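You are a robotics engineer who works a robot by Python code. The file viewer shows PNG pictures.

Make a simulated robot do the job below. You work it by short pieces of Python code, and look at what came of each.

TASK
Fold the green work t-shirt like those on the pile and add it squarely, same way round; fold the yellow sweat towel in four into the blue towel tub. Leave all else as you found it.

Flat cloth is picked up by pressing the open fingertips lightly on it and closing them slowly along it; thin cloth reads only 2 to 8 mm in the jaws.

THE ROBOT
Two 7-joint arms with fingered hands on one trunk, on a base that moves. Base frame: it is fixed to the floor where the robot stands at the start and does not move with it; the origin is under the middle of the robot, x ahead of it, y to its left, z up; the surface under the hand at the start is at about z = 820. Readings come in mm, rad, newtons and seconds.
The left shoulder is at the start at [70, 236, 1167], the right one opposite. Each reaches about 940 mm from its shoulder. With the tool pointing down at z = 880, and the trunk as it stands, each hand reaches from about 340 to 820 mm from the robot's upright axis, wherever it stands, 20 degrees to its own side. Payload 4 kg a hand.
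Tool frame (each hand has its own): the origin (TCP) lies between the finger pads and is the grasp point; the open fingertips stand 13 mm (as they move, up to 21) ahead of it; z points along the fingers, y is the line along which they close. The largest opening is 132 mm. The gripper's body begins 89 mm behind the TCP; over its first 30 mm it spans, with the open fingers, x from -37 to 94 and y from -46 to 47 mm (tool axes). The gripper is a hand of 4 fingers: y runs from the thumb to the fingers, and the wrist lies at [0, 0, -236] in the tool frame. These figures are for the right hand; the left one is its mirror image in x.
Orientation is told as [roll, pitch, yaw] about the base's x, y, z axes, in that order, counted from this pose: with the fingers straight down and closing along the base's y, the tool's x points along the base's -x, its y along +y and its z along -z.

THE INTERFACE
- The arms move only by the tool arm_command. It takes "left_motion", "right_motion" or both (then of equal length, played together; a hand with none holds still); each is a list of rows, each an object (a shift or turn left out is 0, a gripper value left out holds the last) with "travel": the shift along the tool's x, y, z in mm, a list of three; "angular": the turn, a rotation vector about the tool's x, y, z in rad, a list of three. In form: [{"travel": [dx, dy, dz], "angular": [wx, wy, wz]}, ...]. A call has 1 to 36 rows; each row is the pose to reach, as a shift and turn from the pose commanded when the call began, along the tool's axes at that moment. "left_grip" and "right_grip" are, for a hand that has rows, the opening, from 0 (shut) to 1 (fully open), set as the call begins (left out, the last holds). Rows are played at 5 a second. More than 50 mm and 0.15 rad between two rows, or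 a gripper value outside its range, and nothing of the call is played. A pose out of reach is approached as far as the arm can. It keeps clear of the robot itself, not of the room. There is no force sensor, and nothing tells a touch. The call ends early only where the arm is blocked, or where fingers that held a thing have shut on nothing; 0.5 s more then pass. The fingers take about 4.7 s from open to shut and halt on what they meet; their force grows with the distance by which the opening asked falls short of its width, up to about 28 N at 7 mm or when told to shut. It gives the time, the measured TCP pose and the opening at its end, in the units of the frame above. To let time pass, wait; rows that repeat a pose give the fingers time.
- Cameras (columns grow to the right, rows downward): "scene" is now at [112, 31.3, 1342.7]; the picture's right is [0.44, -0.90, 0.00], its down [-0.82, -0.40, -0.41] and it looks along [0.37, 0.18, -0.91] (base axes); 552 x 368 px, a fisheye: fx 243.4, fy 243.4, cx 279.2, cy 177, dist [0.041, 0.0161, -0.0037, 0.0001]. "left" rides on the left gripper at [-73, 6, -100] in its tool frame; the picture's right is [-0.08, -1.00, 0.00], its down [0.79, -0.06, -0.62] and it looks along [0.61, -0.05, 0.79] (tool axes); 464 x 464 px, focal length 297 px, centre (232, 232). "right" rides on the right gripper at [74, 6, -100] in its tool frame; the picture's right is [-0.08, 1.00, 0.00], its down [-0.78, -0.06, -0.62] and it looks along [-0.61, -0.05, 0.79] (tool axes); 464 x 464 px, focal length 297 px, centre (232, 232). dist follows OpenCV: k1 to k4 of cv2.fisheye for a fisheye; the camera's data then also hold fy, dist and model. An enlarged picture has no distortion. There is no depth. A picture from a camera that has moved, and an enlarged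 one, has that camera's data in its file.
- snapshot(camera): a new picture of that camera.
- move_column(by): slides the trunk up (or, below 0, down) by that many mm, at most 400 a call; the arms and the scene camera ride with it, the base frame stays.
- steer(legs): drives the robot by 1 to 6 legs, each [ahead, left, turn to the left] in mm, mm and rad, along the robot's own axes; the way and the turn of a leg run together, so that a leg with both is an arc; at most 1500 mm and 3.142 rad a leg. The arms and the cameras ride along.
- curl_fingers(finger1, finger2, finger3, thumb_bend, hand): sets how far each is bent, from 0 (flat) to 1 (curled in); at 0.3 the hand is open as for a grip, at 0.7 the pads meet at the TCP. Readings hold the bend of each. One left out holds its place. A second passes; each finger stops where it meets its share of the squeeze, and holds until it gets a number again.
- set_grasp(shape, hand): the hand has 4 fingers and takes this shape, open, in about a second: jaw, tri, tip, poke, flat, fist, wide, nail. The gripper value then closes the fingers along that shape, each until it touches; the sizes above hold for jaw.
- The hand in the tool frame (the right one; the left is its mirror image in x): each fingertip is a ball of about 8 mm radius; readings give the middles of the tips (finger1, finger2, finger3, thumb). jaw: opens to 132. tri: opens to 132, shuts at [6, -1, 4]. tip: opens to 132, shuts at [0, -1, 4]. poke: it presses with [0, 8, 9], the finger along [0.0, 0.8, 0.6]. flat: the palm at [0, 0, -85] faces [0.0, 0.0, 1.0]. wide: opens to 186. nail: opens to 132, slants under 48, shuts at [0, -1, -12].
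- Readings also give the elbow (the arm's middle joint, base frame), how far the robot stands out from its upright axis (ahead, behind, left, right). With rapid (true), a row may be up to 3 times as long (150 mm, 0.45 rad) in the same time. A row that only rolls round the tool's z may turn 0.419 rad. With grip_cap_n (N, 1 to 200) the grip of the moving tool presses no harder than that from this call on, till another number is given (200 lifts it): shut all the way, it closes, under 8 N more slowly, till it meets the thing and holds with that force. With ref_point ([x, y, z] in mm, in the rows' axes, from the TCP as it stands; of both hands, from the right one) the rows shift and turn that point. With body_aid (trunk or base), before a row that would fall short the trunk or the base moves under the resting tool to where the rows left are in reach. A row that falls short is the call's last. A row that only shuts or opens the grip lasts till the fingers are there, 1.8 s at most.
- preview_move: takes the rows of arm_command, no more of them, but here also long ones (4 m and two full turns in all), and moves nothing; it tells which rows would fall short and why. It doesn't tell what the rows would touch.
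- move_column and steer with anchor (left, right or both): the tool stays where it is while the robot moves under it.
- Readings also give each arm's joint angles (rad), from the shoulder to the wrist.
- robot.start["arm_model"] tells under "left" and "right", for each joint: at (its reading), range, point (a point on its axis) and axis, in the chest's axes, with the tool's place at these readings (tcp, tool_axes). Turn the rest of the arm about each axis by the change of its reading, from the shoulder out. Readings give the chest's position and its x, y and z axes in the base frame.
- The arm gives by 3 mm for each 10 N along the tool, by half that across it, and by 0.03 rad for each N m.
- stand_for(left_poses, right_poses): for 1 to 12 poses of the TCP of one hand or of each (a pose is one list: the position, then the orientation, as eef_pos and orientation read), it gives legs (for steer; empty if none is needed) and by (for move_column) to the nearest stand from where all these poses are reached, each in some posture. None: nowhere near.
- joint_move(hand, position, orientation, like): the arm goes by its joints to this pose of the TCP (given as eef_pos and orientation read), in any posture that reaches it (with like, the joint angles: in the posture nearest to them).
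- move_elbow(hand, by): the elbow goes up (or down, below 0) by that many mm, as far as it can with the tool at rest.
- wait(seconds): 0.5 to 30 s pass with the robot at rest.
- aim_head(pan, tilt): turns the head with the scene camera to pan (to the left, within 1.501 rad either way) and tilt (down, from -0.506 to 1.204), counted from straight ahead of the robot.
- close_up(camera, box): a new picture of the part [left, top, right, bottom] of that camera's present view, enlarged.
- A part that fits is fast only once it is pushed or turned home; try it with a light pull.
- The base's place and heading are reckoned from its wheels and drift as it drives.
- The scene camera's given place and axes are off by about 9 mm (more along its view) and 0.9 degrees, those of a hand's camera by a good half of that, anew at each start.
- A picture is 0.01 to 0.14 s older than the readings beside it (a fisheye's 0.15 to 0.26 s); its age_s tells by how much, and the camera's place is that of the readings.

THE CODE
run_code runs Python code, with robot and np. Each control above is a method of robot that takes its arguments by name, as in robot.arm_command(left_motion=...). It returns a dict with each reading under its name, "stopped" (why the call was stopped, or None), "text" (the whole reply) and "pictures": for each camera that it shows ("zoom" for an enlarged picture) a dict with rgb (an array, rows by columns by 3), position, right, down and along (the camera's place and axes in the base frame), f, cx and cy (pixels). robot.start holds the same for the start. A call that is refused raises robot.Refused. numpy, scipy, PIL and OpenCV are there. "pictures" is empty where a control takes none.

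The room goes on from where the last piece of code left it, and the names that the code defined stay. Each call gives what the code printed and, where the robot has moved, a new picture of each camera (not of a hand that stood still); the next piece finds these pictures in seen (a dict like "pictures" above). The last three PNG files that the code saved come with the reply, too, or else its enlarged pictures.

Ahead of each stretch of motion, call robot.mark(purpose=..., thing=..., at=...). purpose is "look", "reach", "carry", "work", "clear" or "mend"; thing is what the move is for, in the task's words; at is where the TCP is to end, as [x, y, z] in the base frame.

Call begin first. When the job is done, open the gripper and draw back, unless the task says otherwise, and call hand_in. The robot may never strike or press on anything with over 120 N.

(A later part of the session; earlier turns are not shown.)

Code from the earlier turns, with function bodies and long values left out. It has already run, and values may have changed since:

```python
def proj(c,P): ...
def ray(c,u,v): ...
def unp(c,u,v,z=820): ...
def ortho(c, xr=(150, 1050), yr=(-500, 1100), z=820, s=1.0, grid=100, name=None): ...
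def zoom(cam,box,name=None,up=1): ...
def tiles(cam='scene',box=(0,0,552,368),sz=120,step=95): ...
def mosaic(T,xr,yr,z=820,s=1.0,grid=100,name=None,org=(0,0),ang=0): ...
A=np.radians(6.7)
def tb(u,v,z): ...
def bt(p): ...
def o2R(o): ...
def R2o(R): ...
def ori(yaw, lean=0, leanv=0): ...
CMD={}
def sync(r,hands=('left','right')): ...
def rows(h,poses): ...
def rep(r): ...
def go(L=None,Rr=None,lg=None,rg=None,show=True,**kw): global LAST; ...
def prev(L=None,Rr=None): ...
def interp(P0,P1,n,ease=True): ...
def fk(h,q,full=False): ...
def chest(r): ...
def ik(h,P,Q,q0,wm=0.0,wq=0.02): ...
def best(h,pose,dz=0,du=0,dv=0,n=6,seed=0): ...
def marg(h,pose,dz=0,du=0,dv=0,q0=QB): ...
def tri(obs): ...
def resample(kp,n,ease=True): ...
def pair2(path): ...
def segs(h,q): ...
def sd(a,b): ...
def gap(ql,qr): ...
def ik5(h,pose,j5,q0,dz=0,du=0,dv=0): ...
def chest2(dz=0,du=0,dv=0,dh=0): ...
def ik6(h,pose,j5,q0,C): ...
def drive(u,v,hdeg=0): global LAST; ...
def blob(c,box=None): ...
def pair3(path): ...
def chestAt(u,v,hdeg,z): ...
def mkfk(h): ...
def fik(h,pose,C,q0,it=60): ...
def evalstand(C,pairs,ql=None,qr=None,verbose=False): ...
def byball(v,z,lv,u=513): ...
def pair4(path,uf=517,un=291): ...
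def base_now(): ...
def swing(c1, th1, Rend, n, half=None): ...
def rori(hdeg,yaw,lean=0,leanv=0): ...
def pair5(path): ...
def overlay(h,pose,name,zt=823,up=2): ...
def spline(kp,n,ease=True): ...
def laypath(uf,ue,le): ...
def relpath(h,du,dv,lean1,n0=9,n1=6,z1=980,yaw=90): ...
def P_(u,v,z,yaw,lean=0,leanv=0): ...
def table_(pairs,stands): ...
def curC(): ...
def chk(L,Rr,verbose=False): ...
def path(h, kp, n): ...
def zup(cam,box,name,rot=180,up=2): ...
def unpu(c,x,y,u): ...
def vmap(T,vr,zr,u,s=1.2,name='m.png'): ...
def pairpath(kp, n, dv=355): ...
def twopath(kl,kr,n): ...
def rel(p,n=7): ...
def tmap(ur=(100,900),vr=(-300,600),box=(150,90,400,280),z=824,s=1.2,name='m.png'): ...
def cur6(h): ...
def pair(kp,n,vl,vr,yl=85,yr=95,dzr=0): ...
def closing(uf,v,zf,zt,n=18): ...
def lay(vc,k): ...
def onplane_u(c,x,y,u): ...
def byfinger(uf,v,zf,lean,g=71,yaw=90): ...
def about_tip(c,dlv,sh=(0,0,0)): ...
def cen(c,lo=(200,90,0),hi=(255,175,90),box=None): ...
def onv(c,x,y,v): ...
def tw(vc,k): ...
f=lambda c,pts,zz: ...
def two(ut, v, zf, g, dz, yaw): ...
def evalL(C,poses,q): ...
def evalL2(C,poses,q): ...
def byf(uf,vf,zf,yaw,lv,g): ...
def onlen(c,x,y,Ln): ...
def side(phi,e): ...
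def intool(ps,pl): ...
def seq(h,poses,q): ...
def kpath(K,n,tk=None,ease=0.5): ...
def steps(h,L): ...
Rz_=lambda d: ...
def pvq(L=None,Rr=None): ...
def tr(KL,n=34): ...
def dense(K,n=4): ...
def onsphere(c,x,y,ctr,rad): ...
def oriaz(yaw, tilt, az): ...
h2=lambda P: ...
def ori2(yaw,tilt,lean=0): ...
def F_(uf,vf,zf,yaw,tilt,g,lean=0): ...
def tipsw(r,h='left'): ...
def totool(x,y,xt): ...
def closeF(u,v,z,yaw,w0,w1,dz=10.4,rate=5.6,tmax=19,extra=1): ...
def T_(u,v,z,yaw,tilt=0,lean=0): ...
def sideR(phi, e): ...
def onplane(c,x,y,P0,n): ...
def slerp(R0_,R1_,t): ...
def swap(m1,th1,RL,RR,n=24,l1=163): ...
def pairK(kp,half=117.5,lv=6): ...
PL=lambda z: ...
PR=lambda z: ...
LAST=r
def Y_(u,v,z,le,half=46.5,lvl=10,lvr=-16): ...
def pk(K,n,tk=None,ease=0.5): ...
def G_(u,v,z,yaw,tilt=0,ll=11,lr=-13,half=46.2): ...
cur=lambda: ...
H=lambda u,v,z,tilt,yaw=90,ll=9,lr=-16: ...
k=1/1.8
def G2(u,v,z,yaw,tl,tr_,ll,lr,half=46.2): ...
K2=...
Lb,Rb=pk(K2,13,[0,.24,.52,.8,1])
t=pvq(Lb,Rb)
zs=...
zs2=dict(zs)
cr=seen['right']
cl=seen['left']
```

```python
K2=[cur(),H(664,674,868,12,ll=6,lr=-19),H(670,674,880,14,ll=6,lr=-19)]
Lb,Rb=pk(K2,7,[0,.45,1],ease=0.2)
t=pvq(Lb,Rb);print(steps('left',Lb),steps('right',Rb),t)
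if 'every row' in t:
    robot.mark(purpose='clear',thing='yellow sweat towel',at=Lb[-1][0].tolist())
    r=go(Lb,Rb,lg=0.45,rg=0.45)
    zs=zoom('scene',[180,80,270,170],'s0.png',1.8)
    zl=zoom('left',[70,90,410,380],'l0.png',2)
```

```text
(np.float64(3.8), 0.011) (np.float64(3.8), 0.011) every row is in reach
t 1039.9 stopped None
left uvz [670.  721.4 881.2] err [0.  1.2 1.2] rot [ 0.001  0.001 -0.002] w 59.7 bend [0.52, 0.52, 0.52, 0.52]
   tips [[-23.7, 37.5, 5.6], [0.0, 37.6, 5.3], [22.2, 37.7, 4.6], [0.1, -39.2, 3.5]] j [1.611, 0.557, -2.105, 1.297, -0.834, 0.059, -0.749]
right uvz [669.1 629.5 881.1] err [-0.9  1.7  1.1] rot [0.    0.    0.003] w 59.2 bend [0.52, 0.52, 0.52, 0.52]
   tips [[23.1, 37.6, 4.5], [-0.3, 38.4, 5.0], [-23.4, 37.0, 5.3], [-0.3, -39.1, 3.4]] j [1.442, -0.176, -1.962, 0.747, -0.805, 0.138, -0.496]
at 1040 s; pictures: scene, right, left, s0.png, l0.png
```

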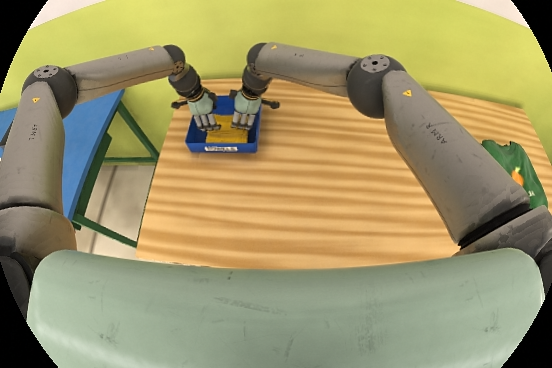

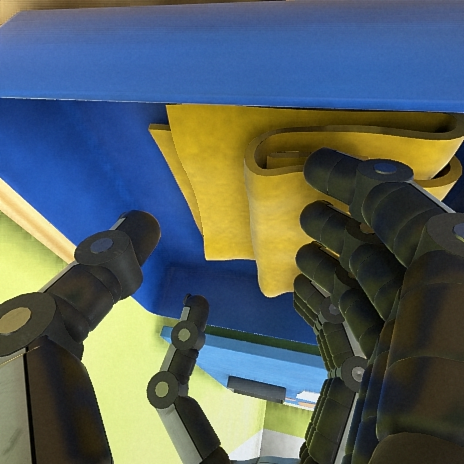

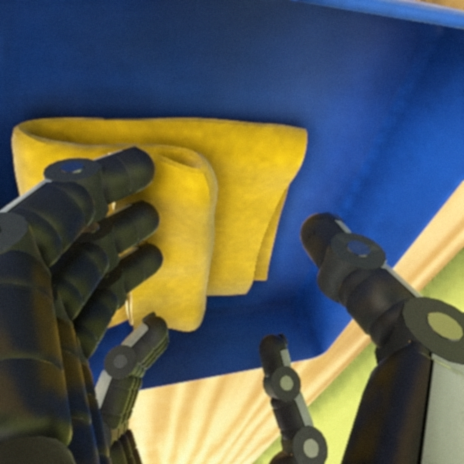

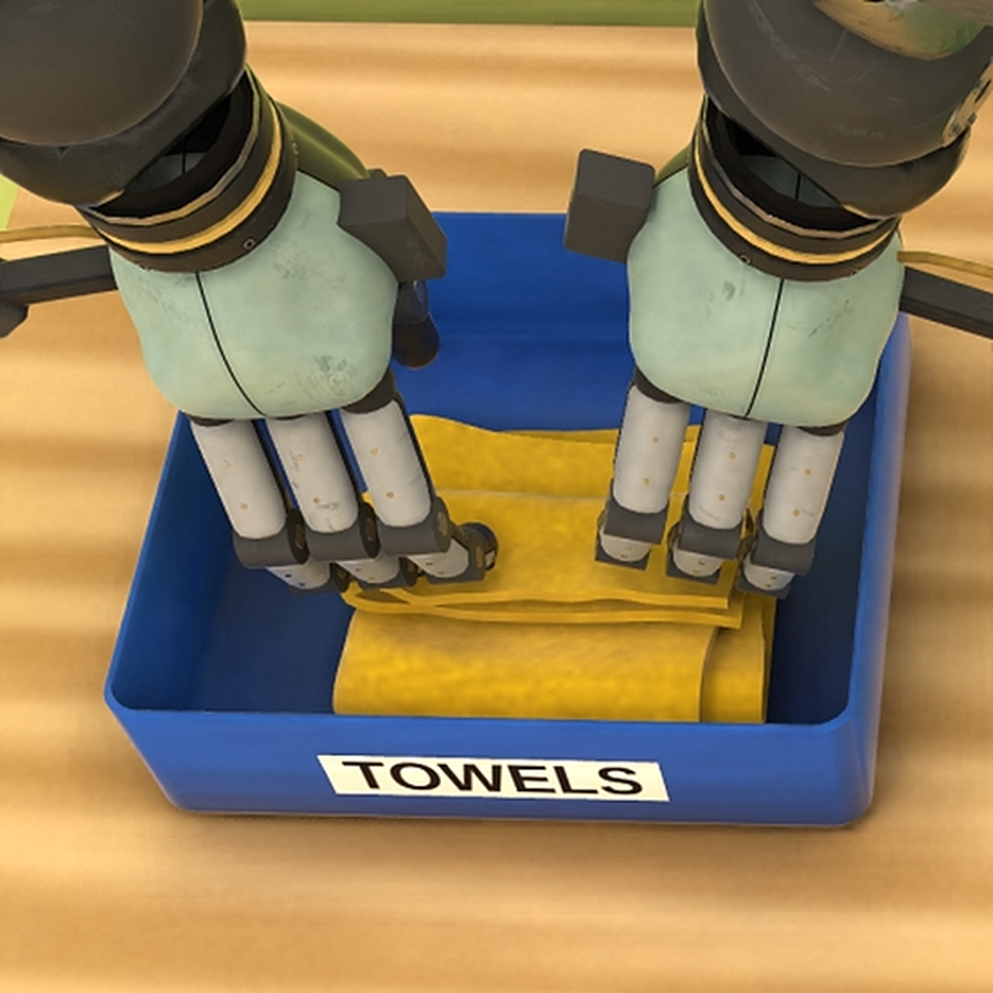

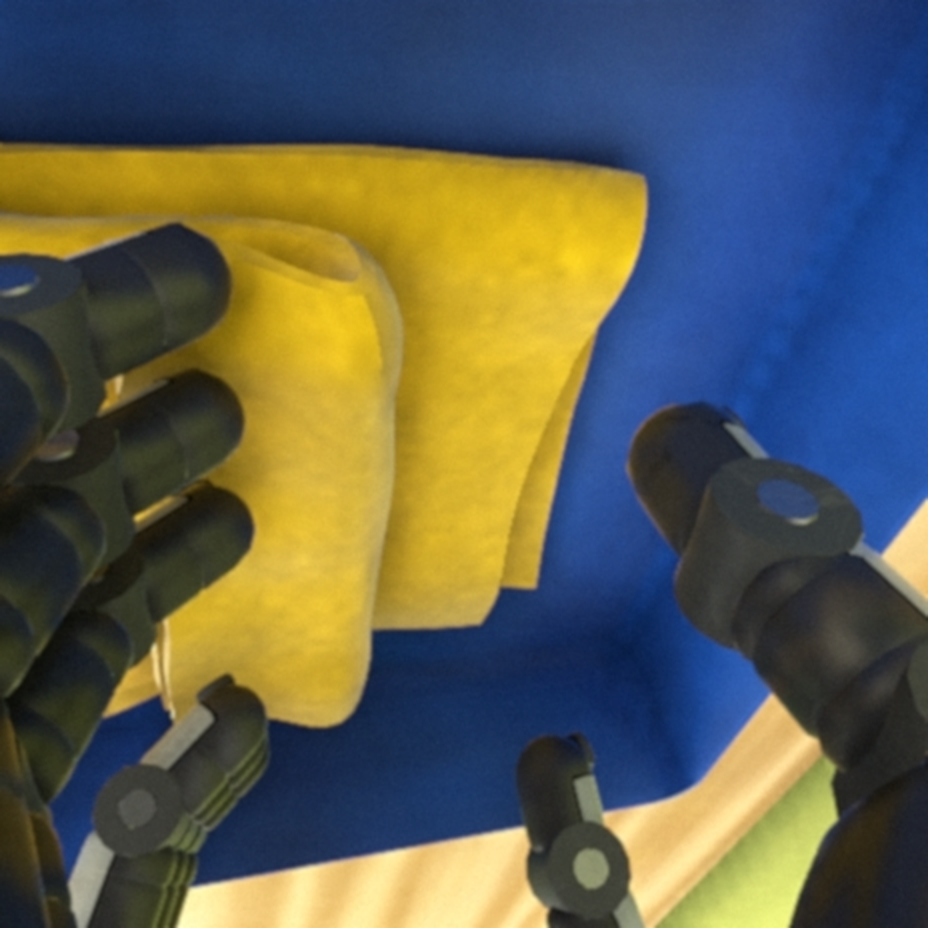

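```python
zs2=dict(zs);zs2['position']=np.array(zs['position'])+tb(12,12,0)
cr=seen['right'];cl=seen['left']
print(tipsw(LAST,'left'),tipsw(LAST,'right'))
for h in('left','right'): print([(proj(zs2,tb(*q))*1.8).round(0).tolist() for q in tipsw(LAST,h)])
print('flap right corner',tri([(zs2,728*k,603*k),(cl,131,324)]))
print('hem crease corner',tri([(zs2,412*k,417*k),(cl,307,131)]))
print('flap apex right',tri([(cr,252,172),(cl,188,331)]))
print('flap apex left',tri([(cr,272,297),(cl,207,168)]))
print('lower corner',tri([(cr,150,129),(cl,267,281)]))
zr=zoom('right',[140,80,464,320],'r0.png',2)
```

```text
[[635.0, 743.5, 864.4], [634.8, 719.9, 867.1], [634.5, 697.9, 870.0], [708.9, 721.8, 887.2]] [[633.8, 612.0, 860.9], [633.0, 634.3, 867.8], [634.4, 656.1, 875.4], [707.9, 627.9, 887.0]]
[[346.0, 551.0], [416.0, 546.0], [481.0, 541.0], [421.0, 331.0]]
[[748.0, 559.0], [677.0, 547.0], [606.0, 529.0], [703.0, 332.0]]
flap right corner (array([616.5, 617.6, 860.1]), [[0.1, -0.3], [-0.2, -0.1]])
hem crease corner (array([718.9, 738.9, 835. ]), [[0.1, -0.8], [-0.7, -0.5]])
flap apex right (array([656.9, 610.6, 869.2]), [[10.0, -0.8], [5.5, 0.3]])
flap apex left (array([659.3, 741.2, 870. ]), [[-1.8, 0.1], [-3.3, -0.2]])
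lower corner (array([718.4, 616.2, 839.5]), [[-2.1, 0.7], [-1.2, -0.5]])
at 1040 s; pictures: r0.png
```

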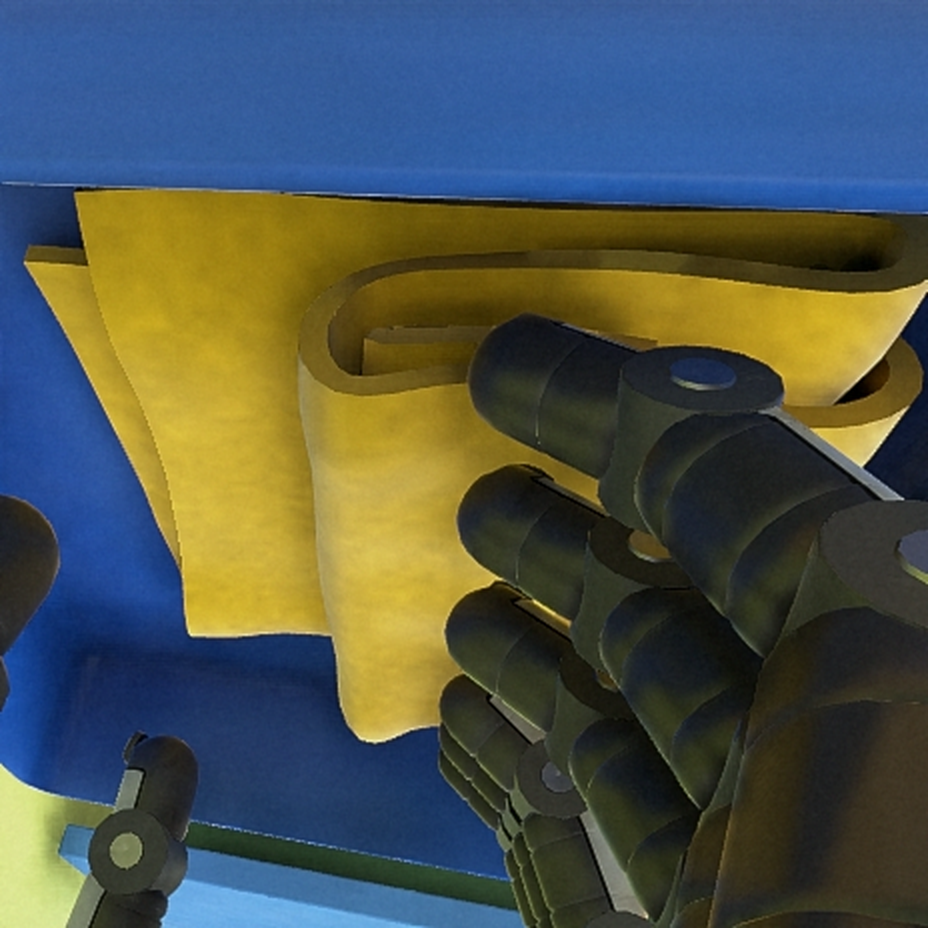

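```python
K2=[cur(),H(683,674,885,14,ll=6,lr=-19),H(694,674,905,16,ll=6,lr=-19),H(694,674,945,16,ll=7,lr=-18)]
Lb,Rb=pk(K2,9,[0,.3,.6,1],ease=0.3)
t=pvq(Lb,Rb);print(steps('left',Lb),steps('right',Rb),t)
if 'every row' in t:
    robot.mark(purpose='work',thing='yellow sweat towel',at=Lb[-1][0].tolist())
    r=go(Lb,Rb,show=False)
    zs=zoom('scene',[180,80,270,170],'s0.png',1.8)
```

```text
(np.float64(11.2), 0.016) (np.float64(11.2), 0.016) every row is in reach
at 1042 s; pictures: scene, right, left, s0.png
```

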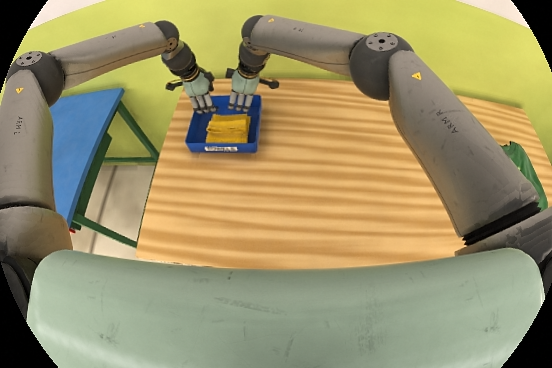

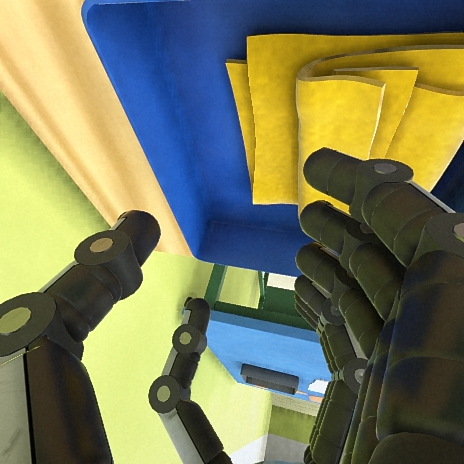

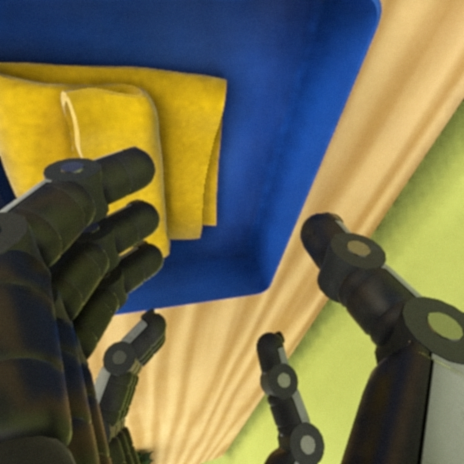

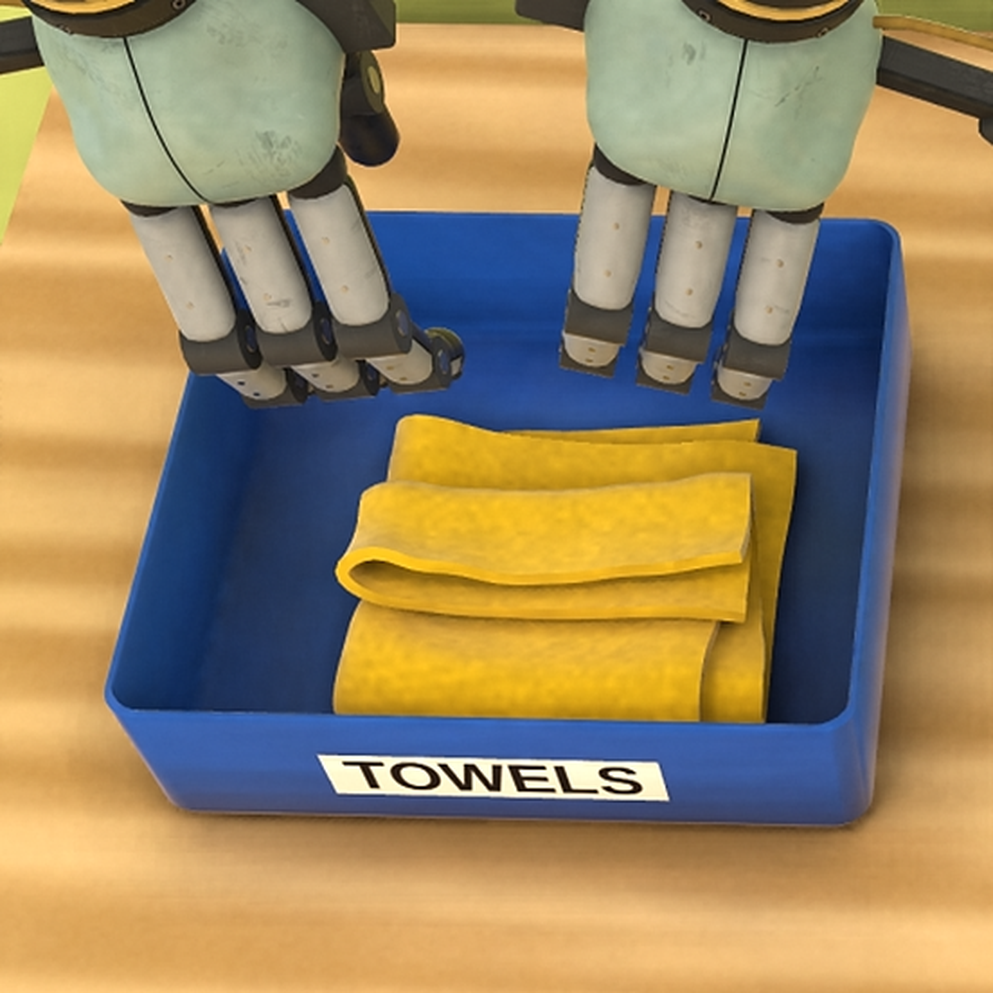

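```python
zs2=dict(zs);zs2['position']=np.array(zs['position'])+tb(12,12,0)
cr=seen['right'];cl=seen['left']
print('lower flap corner',tri([(zs2,745*k,619*k),(cr,418,70)]))
print('upper flap corner',tri([(zs2,743*k,558*k),(cr,385,82)]))
print('flap crease end',tri([(zs2,340*k,572*k),(cl,63,96)]))
print('apex right',tri([(zs2,750*k,476*k),(cr,299,76)]))
print('hem crease corner',tri([(zs2,405*k,418*k),(cl,227,81)]))
print('L2 corner',tri([(zs2,797*k,450*k),(cr,247,37)]),'L1 corner',tri([(zs2,759*k,421*k),(cr,226,62)]))
for z in(848,852,856): print(z,f(zs2,[(420*k,610*k),(520*k,617*k),(620*k,613*k)],z))
zr=zoom('right',[280,10,464,150],'r0.png',2);zl=zoom('left',[0,30,180,170],'l0.png',2)
```

```text
lower flap corner (array([618.7, 616. , 851. ]), [[-4.7, -2.6], [4.1, -7.0]])
upper flap corner (array([634.1, 615.4, 863. ]), [[-3.7, -2.3], [3.1, -5.5]])
flap crease end (array([626.4, 742.2, 866.2]), [[2.5, -1.8], [-3.4, -3.4]])
apex right (array([675.3, 616. , 855.2]), [[-3.1, -2.3], [2.1, -4.5]])
hem crease corner (array([718. , 740.4, 836.1]), [[0.9, -1.3], [-1.2, -1.3]])
L2 corner (array([706.7, 604.5, 832.7]), [[-4.1, -2.8], [2.1, -6.2]]) L1 corner (array([721.8, 618.7, 831.2]), [[-3.6, -3.3], [2.2, -5.1]])
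848 [[623.0, 722.0], [620.0, 688.0], [622.0, 655.0]]
852 [[620.0, 720.0], [617.0, 687.0], [619.0, 654.0]]
856 [[617.0, 719.0], [614.0, 686.0], [616.0, 653.0]]
at 1042 s; pictures: r0.png, l0.png
```

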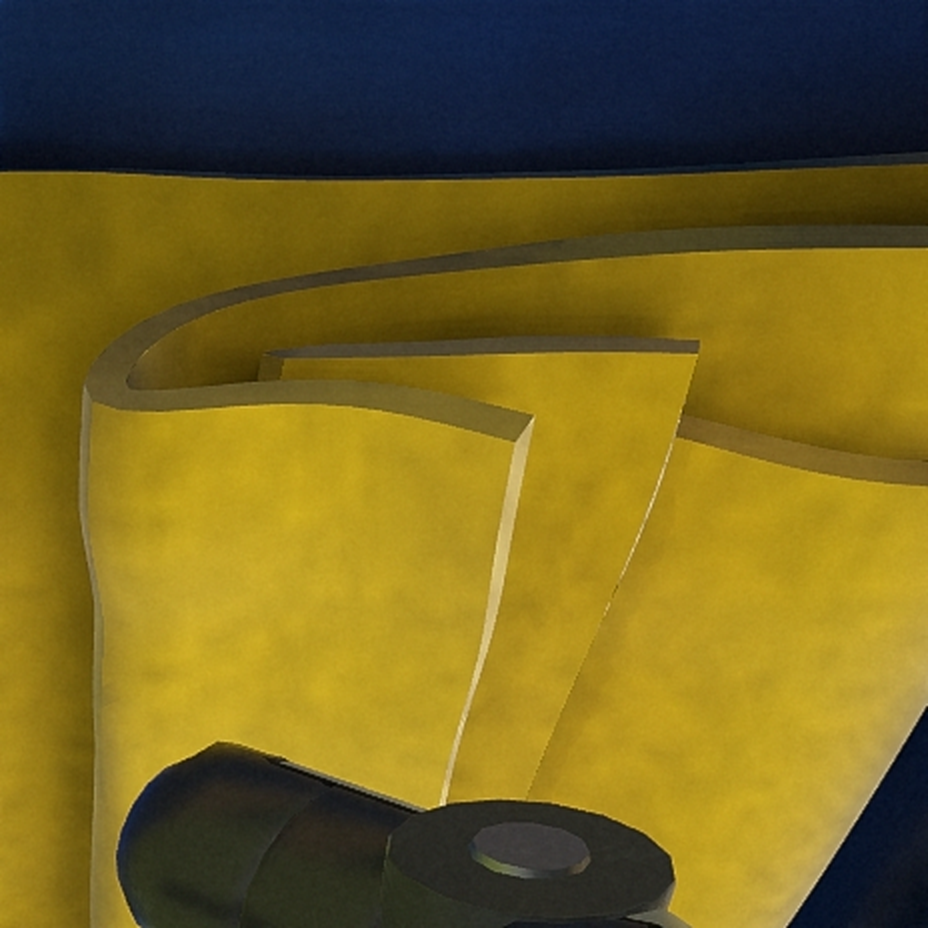

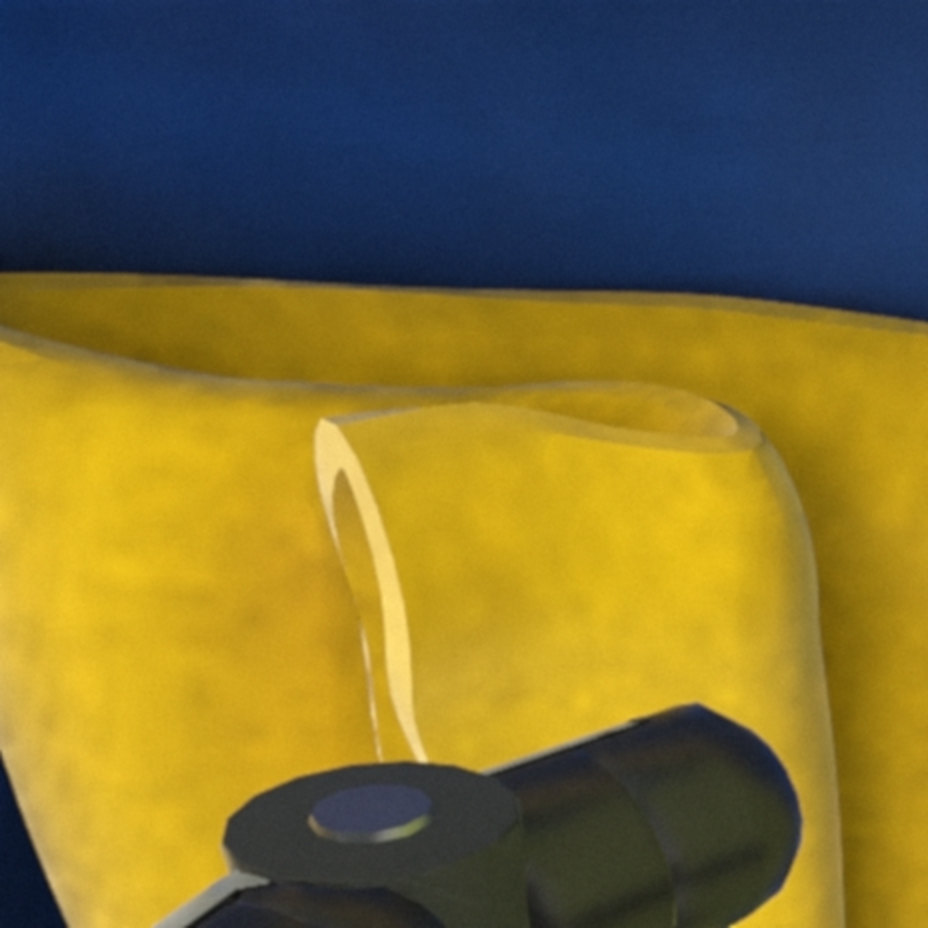

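```python
gf=37.6
FL=lambda u,v,z,tilt,lean=0:F_(u,v,z,90,tilt,gf,lean)
KL=[CMD['left'],FL(622,716,905,17,4),FL(608,714,872,18,2),FL(609,714,851,18,2),FL(619,714,853,19,2),FL(625,713,862,21,2)]
L=kpath(KL,16,[0,.25,.48,.68,.85,1],ease=0.3)
Rr=kpath([CMD['right'],T_(675,585,960,90,14,-20),T_(655,555,965,90,12,-22)],16,[0,.35,1],ease=0.3)
t=pvq(L,Rr);print(steps('left',L),steps('right',Rr),t,chk(L,Rr))
if 'every row' in t:
    robot.mark(purpose='work',thing='yellow sweat towel',at=L[-1][0].tolist())
    r=go(L,Rr);print(tipsw(r))
    zs=zoom('scene',[180,80,270,170],'s0.png',1.8)
    zl=zoom('left',[40,70,340,370],'l0.png',1.8)
```

```text
(np.float64(11.6), 0.015) (np.float64(9.2), 0.009) every row is in reach (np.float64(4.677165253005155e-13), np.float64(0.2340854820953766), 124)
t 1046.2 stopped None
left uvz [657.3 713.8 880.8] err [-1.   0.2  0.7] rot [-0.002  0.004  0.   ] w 59.5 bend [0.52, 0.52, 0.52, 0.52]
   tips [[-22.9, 36.9, 4.9], [0.0, 37.6, 5.3], [22.2, 37.7, 4.6], [0.1, -39.2, 3.5]] j [1.621, 0.595, -2.121, 1.48, -0.801, -0.18, -0.672]
right uvz [654.6 555.9 965.9] err [-0.4  0.9  0.9] rot [ 0.    -0.005 -0.004] w 59.2 bend [0.52, 0.52, 0.52, 0.52]
   tips [[23.1, 37.6, 4.5], [-0.3, 38.4, 5.0], [-23.4, 37.0, 5.3], [-0.3, -39.1, 3.4]] j [1.587, 0.164, -1.822, 1.204, -0.901, 0.089, -0.443]
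[[624.5, 736.0, 862.3], [624.0, 713.1, 862.5], [623.7, 690.9, 863.9], [695.2, 714.1, 891.4]]
at 1046 s; pictures: scene, right, left, s0.png, l0.png
```

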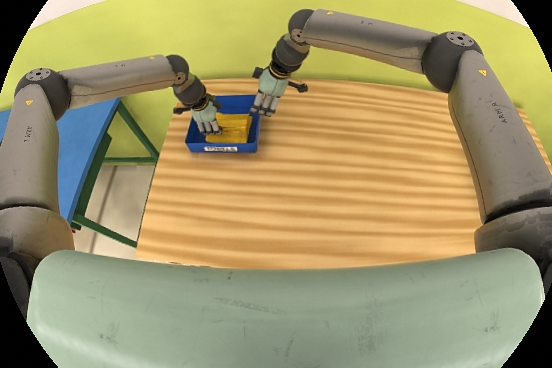

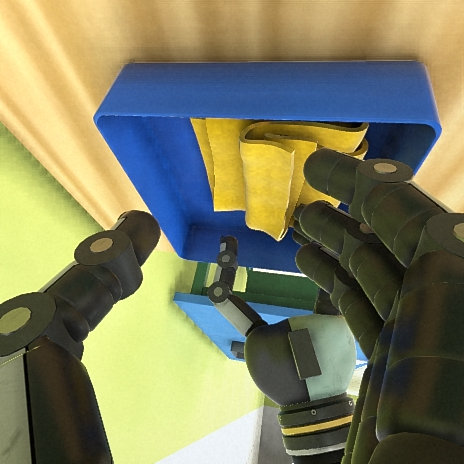

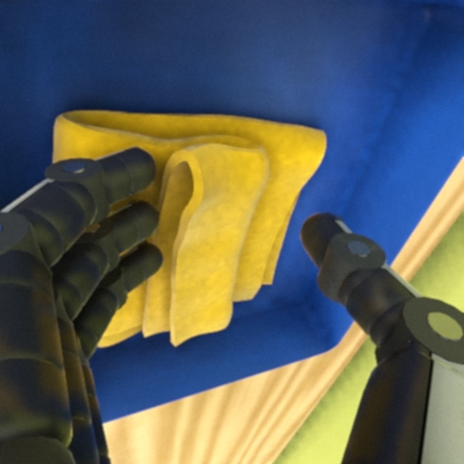

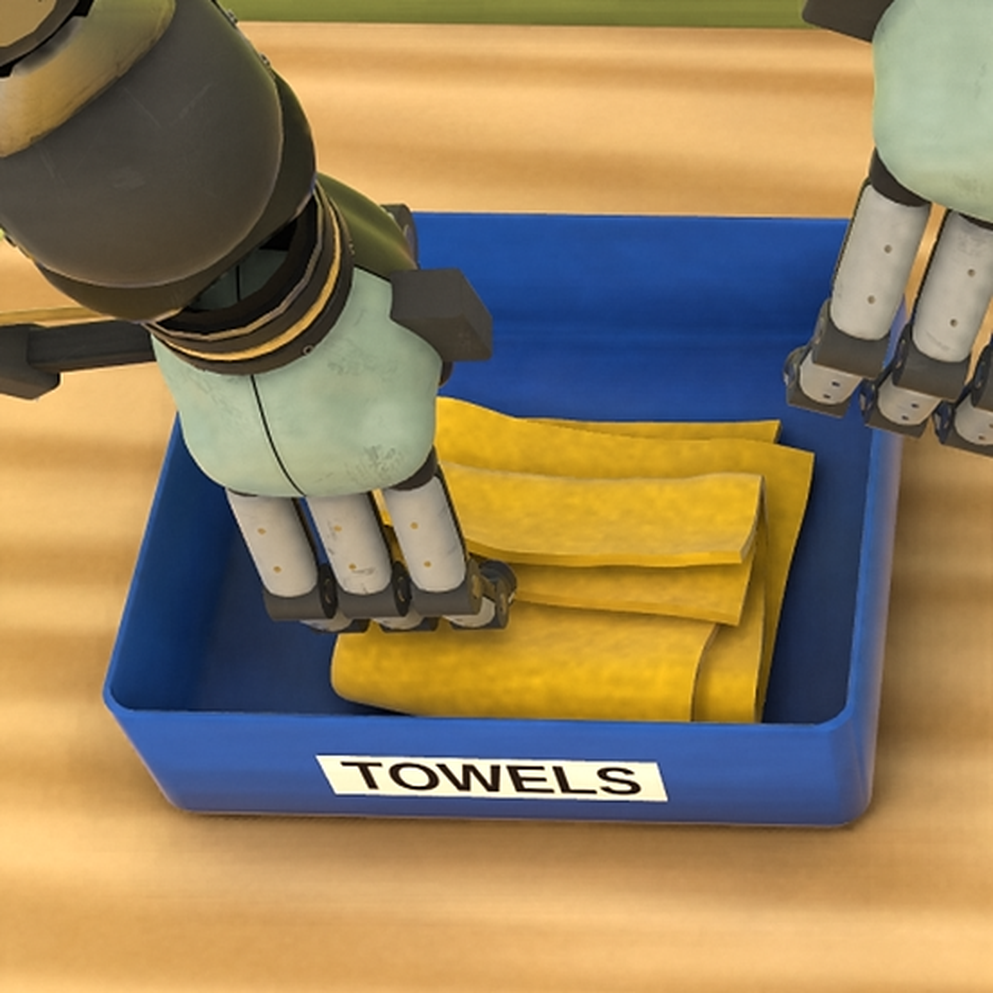

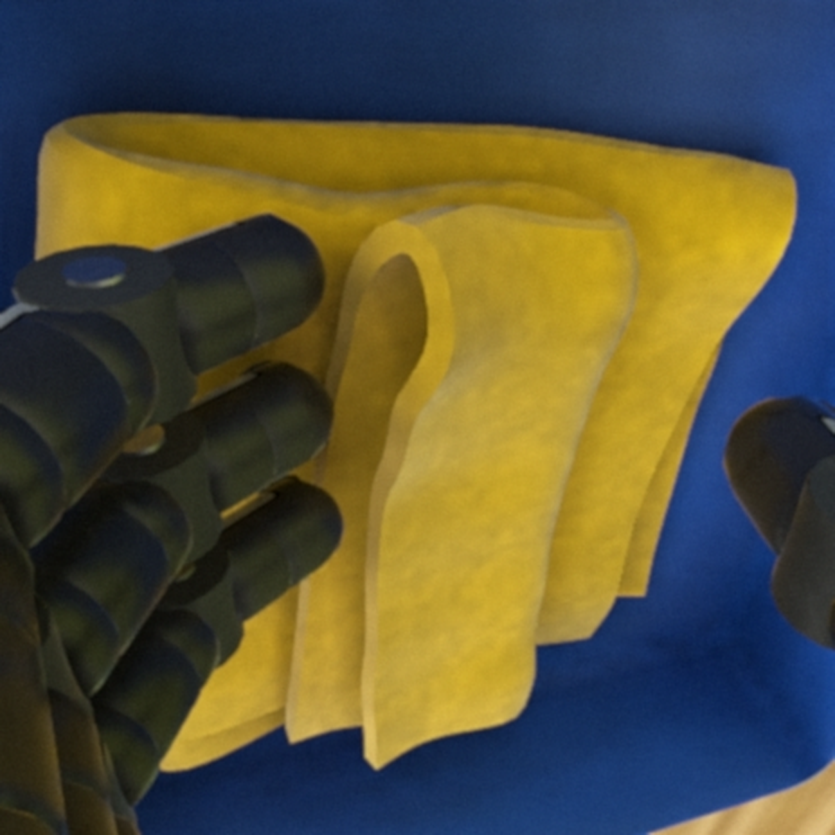

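```python
KL=[CMD['left'],FL(636,709,861,23,2),FL(648,708,863,25,2),FL(660,708,875,27,2),FL(680,708,882,29,2),FL(700,708,878,30,2)]
L=kpath(KL,14,[0,.17,.34,.55,.78,1],ease=0.3)
t=pvq(L);print(steps('left',L),t)
if 'every row' in t:
    robot.mark(purpose='work',thing='yellow sweat towel',at=L[-1][0].tolist())
    r=go(L);print(tipsw(r))
    zs=zoom('scene',[180,80,270,170],'s0.png',1.8)
    zl=zoom('left',[0,70,340,410],'l0.png',1.8)
    zr=zoom('right',[150,90,390,330],'r0.png',1.8)
```

```text
(np.float64(7.6), 0.016) every row is in reach
t 1049.4 stopped None
left uvz [728.9 709.  902.1] err [-1.2  0.2  1. ] rot [-0.     0.002  0.   ] w 59.5 bend [0.52, 0.52, 0.52, 0.52]
   tips [[-22.9, 36.9, 4.9], [0.0, 37.6, 5.3], [22.2, 37.7, 4.6], [0.1, -39.2, 3.5]] j [1.614, 0.529, -2.122, 1.333, -0.688, -0.22, -0.73]
right uvz [654.5 555.9 965.7] err [-0.5  0.9  0.7] rot [ 0.    -0.005 -0.004] w 59.2 bend [0.52, 0.52, 0.52, 0.52]
   tips [[23.1, 37.6, 4.5], [-0.3, 38.4, 5.0], [-23.4, 37.0, 5.3], [-0.3, -39.1, 3.4]] j [1.587, 0.166, -1.822, 1.206, -0.901, 0.089, -0.443]
[[699.3, 731.1, 878.7], [698.9, 708.2, 878.8], [698.5, 686.0, 880.1], [764.6, 709.5, 918.6]]
at 1049 s; pictures: scene, left, s0.png, l0.png, r0.png
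```

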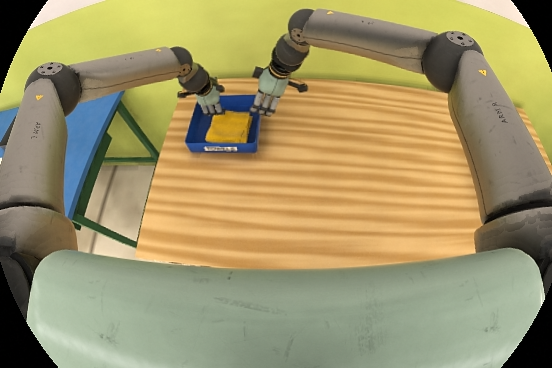

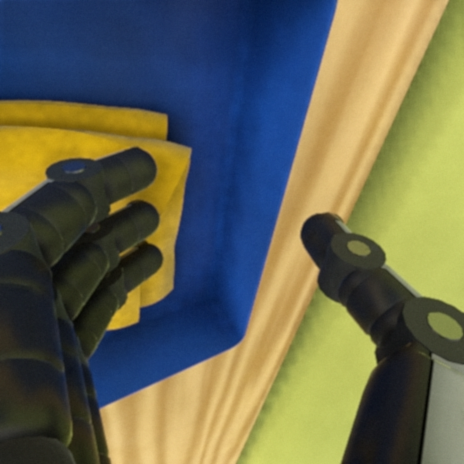

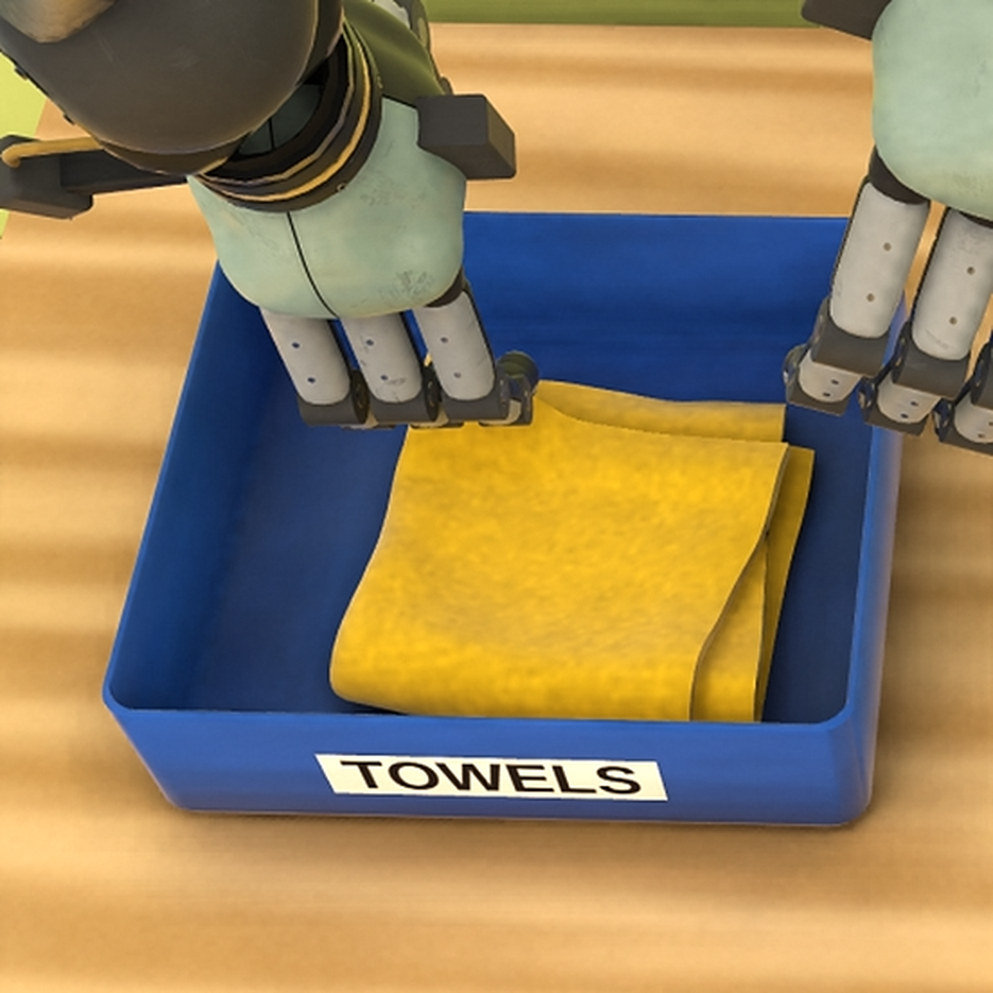

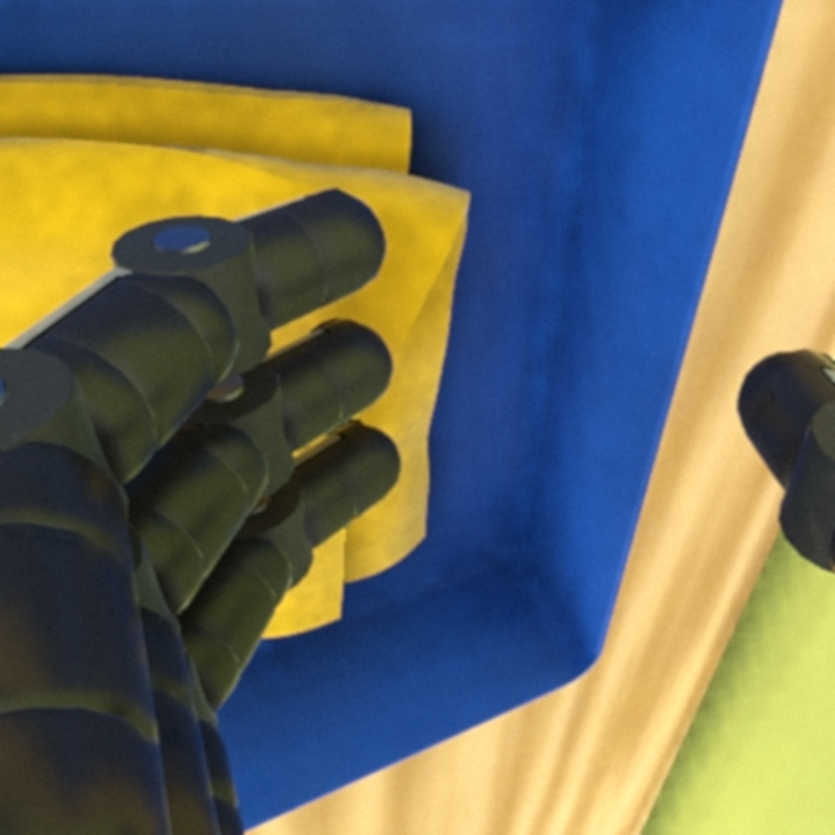

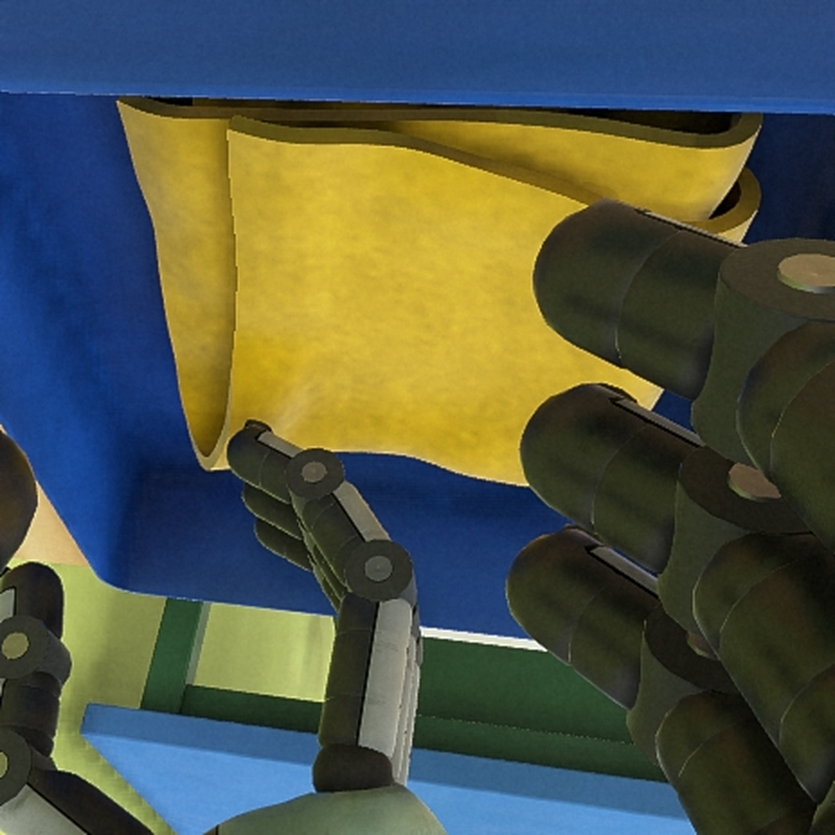

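```python
KL=[CMD['left'],T_(715,730,945,90,24,6),T_(655,790,990,90,12,10)]
L=kpath(KL,10,[0,.4,1])
t=pvq(L);print(steps('left',L),t)
if 'every row' in t:
    robot.mark(purpose='clear',thing='yellow sweat towel',at=L[-1][0].tolist())
    r=go(L,lg=1.0)
    zs=zoom('scene',[185,90,265,160],'s0.png',1.8)
    zl=zoom('left',[60,0,420,360],'l0.png',2)
    zr=zoom('right',[170,90,390,310],'r0.png',2)
```

```text
(np.float64(19.0), 0.045) every row is in reach
t 1051.8 stopped None
left uvz [654.1 790.3 991.2] err [-0.9  0.3  1.2] rot [ 0.002 -0.005 -0.003] w 131.9 bend [0.3, 0.3, 0.3, 0.29]
   tips [[-22.9, 73.8, 5.5], [-0.1, 74.2, 6.0], [22.7, 73.9, 5.7], [0.4, -76.1, 3.3]] j [1.841, 0.768, -2.107, 1.421, -0.972, 0.236, -0.84]
right uvz [654.3 556.4 965.8] err [-0.7  1.4  0.8] rot [ 0.    -0.005 -0.004] w 59.2 bend [0.52, 0.52, 0.52, 0.52]
   tips [[23.1, 37.6, 4.5], [-0.3, 38.4, 5.0], [-23.4, 37.0, 5.3], [-0.3, -39.1, 3.4]] j [1.587, 0.166, -1.822, 1.206, -0.901, 0.091, -0.443]
at 1052 s; pictures: scene, left, s0.png, l0.png, r0.png
```

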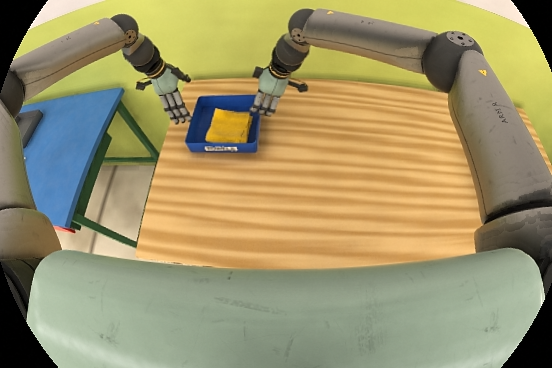

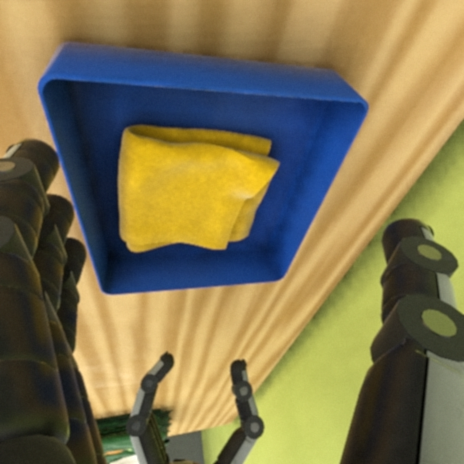

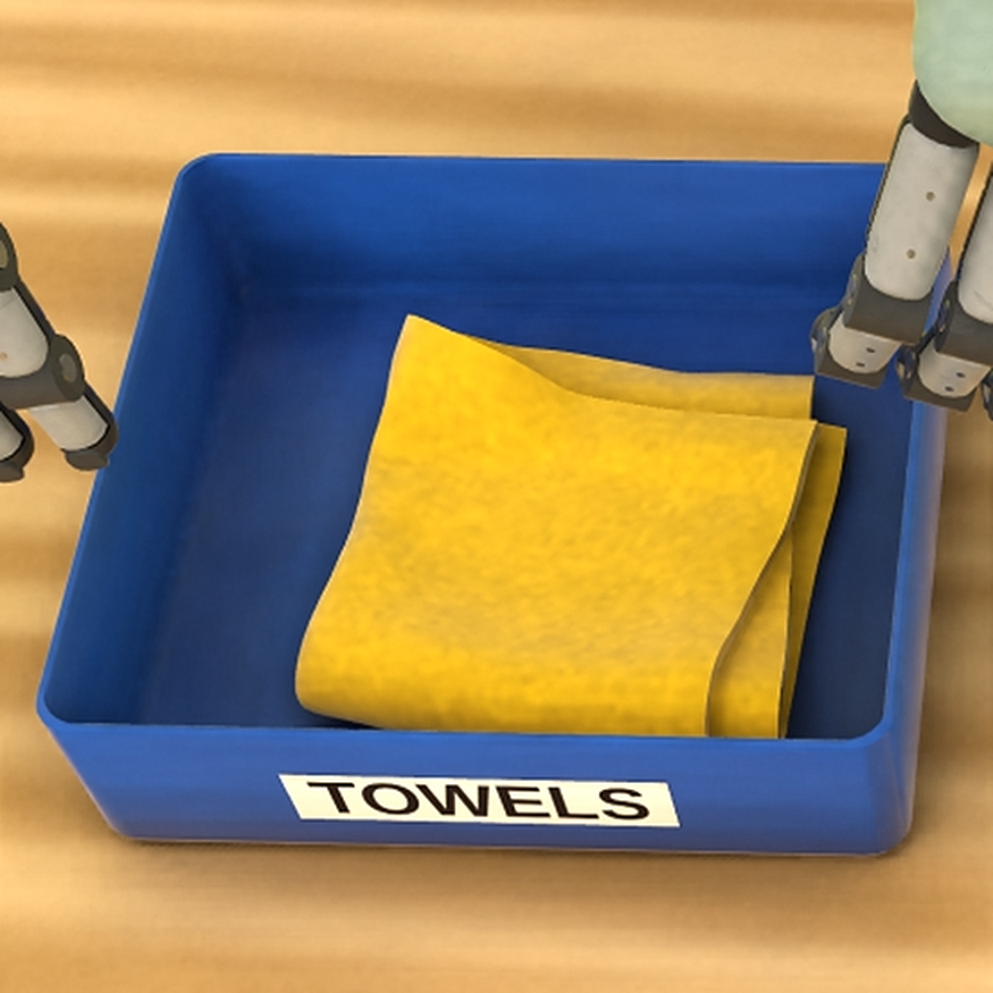

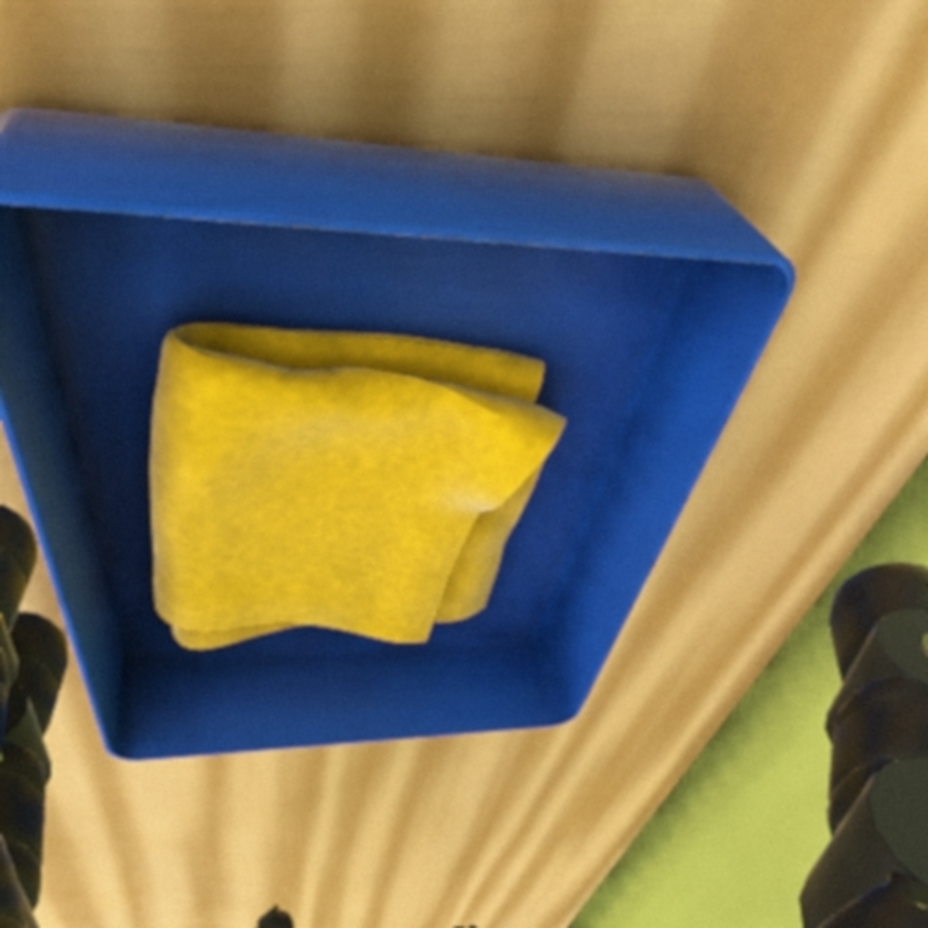

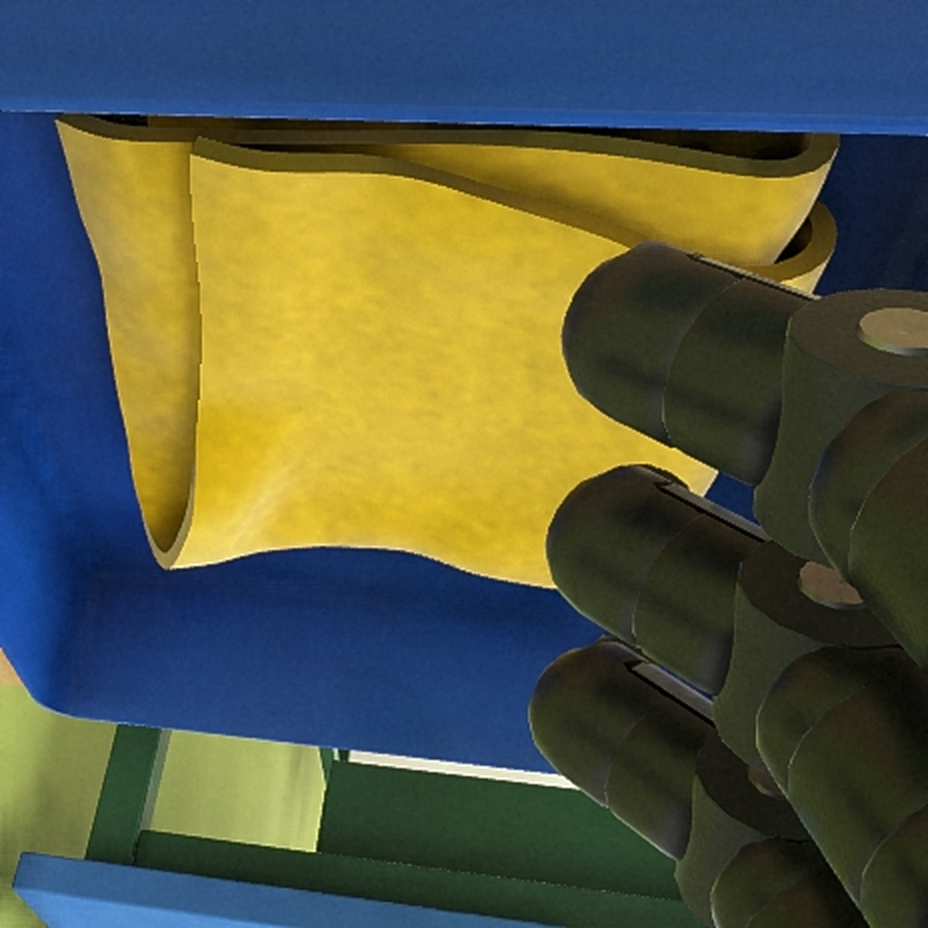

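```python
zs2=dict(zs);zs2['position']=np.array(zs['position'])+tb(12,12,0)
h=0.5
print('L4',tri([(zs2,815*k,420*k),(zl,430*h,642*h),(zr,193*h,152*h)]))
print('L3',tri([(zs2,813*k,376*k),(zr,57*h,122*h)]))
print('L2',f(zs2,[(847*k,428*k)],831))
print('top crease corner',tri([(zs2,409*k,316*k),(zl,566*h,421*h),(zr,168*h,567*h)]))
print('bottom crease corner',f(zl,[(544*h,362*h)],833))
print('fold left',tri([(zs2,297*k,685*k),(zl,168*h,335*h)]),'fold right',f(zl,[(185*h,648*h)],836))
mosaic([zl],(540,790),(550,820),z=840,s=3.2,grid=20,ang=A,name='m0.png')
zoom('scene',[455,125,552,235],'s1.png',1.6);
```

```text
L4 (array([692.9, 601.7, 854.8]), [[1.6, -7.2], [-3.3, -2.3], [0.2, -0.5]])
L3 (array([723.6, 607.5, 837.4]), [[-1.6, -3.8], [3.8, -4.4]])
L2 [[706.0, 596.0]]
top crease corner (array([725.6, 728.5, 864.8]), [[-4.7, -7.1], [-5.9, -0.1], [-2.5, -4.2]])
bottom crease corner [[731.0, 732.0]]
fold left (array([600.6, 749. , 843.3]), [[0.3, -0.4], [-0.3, -0.3]]) fold right [[584.0, 585.0]]
at 1052 s; pictures: m0.png, s1.png
```

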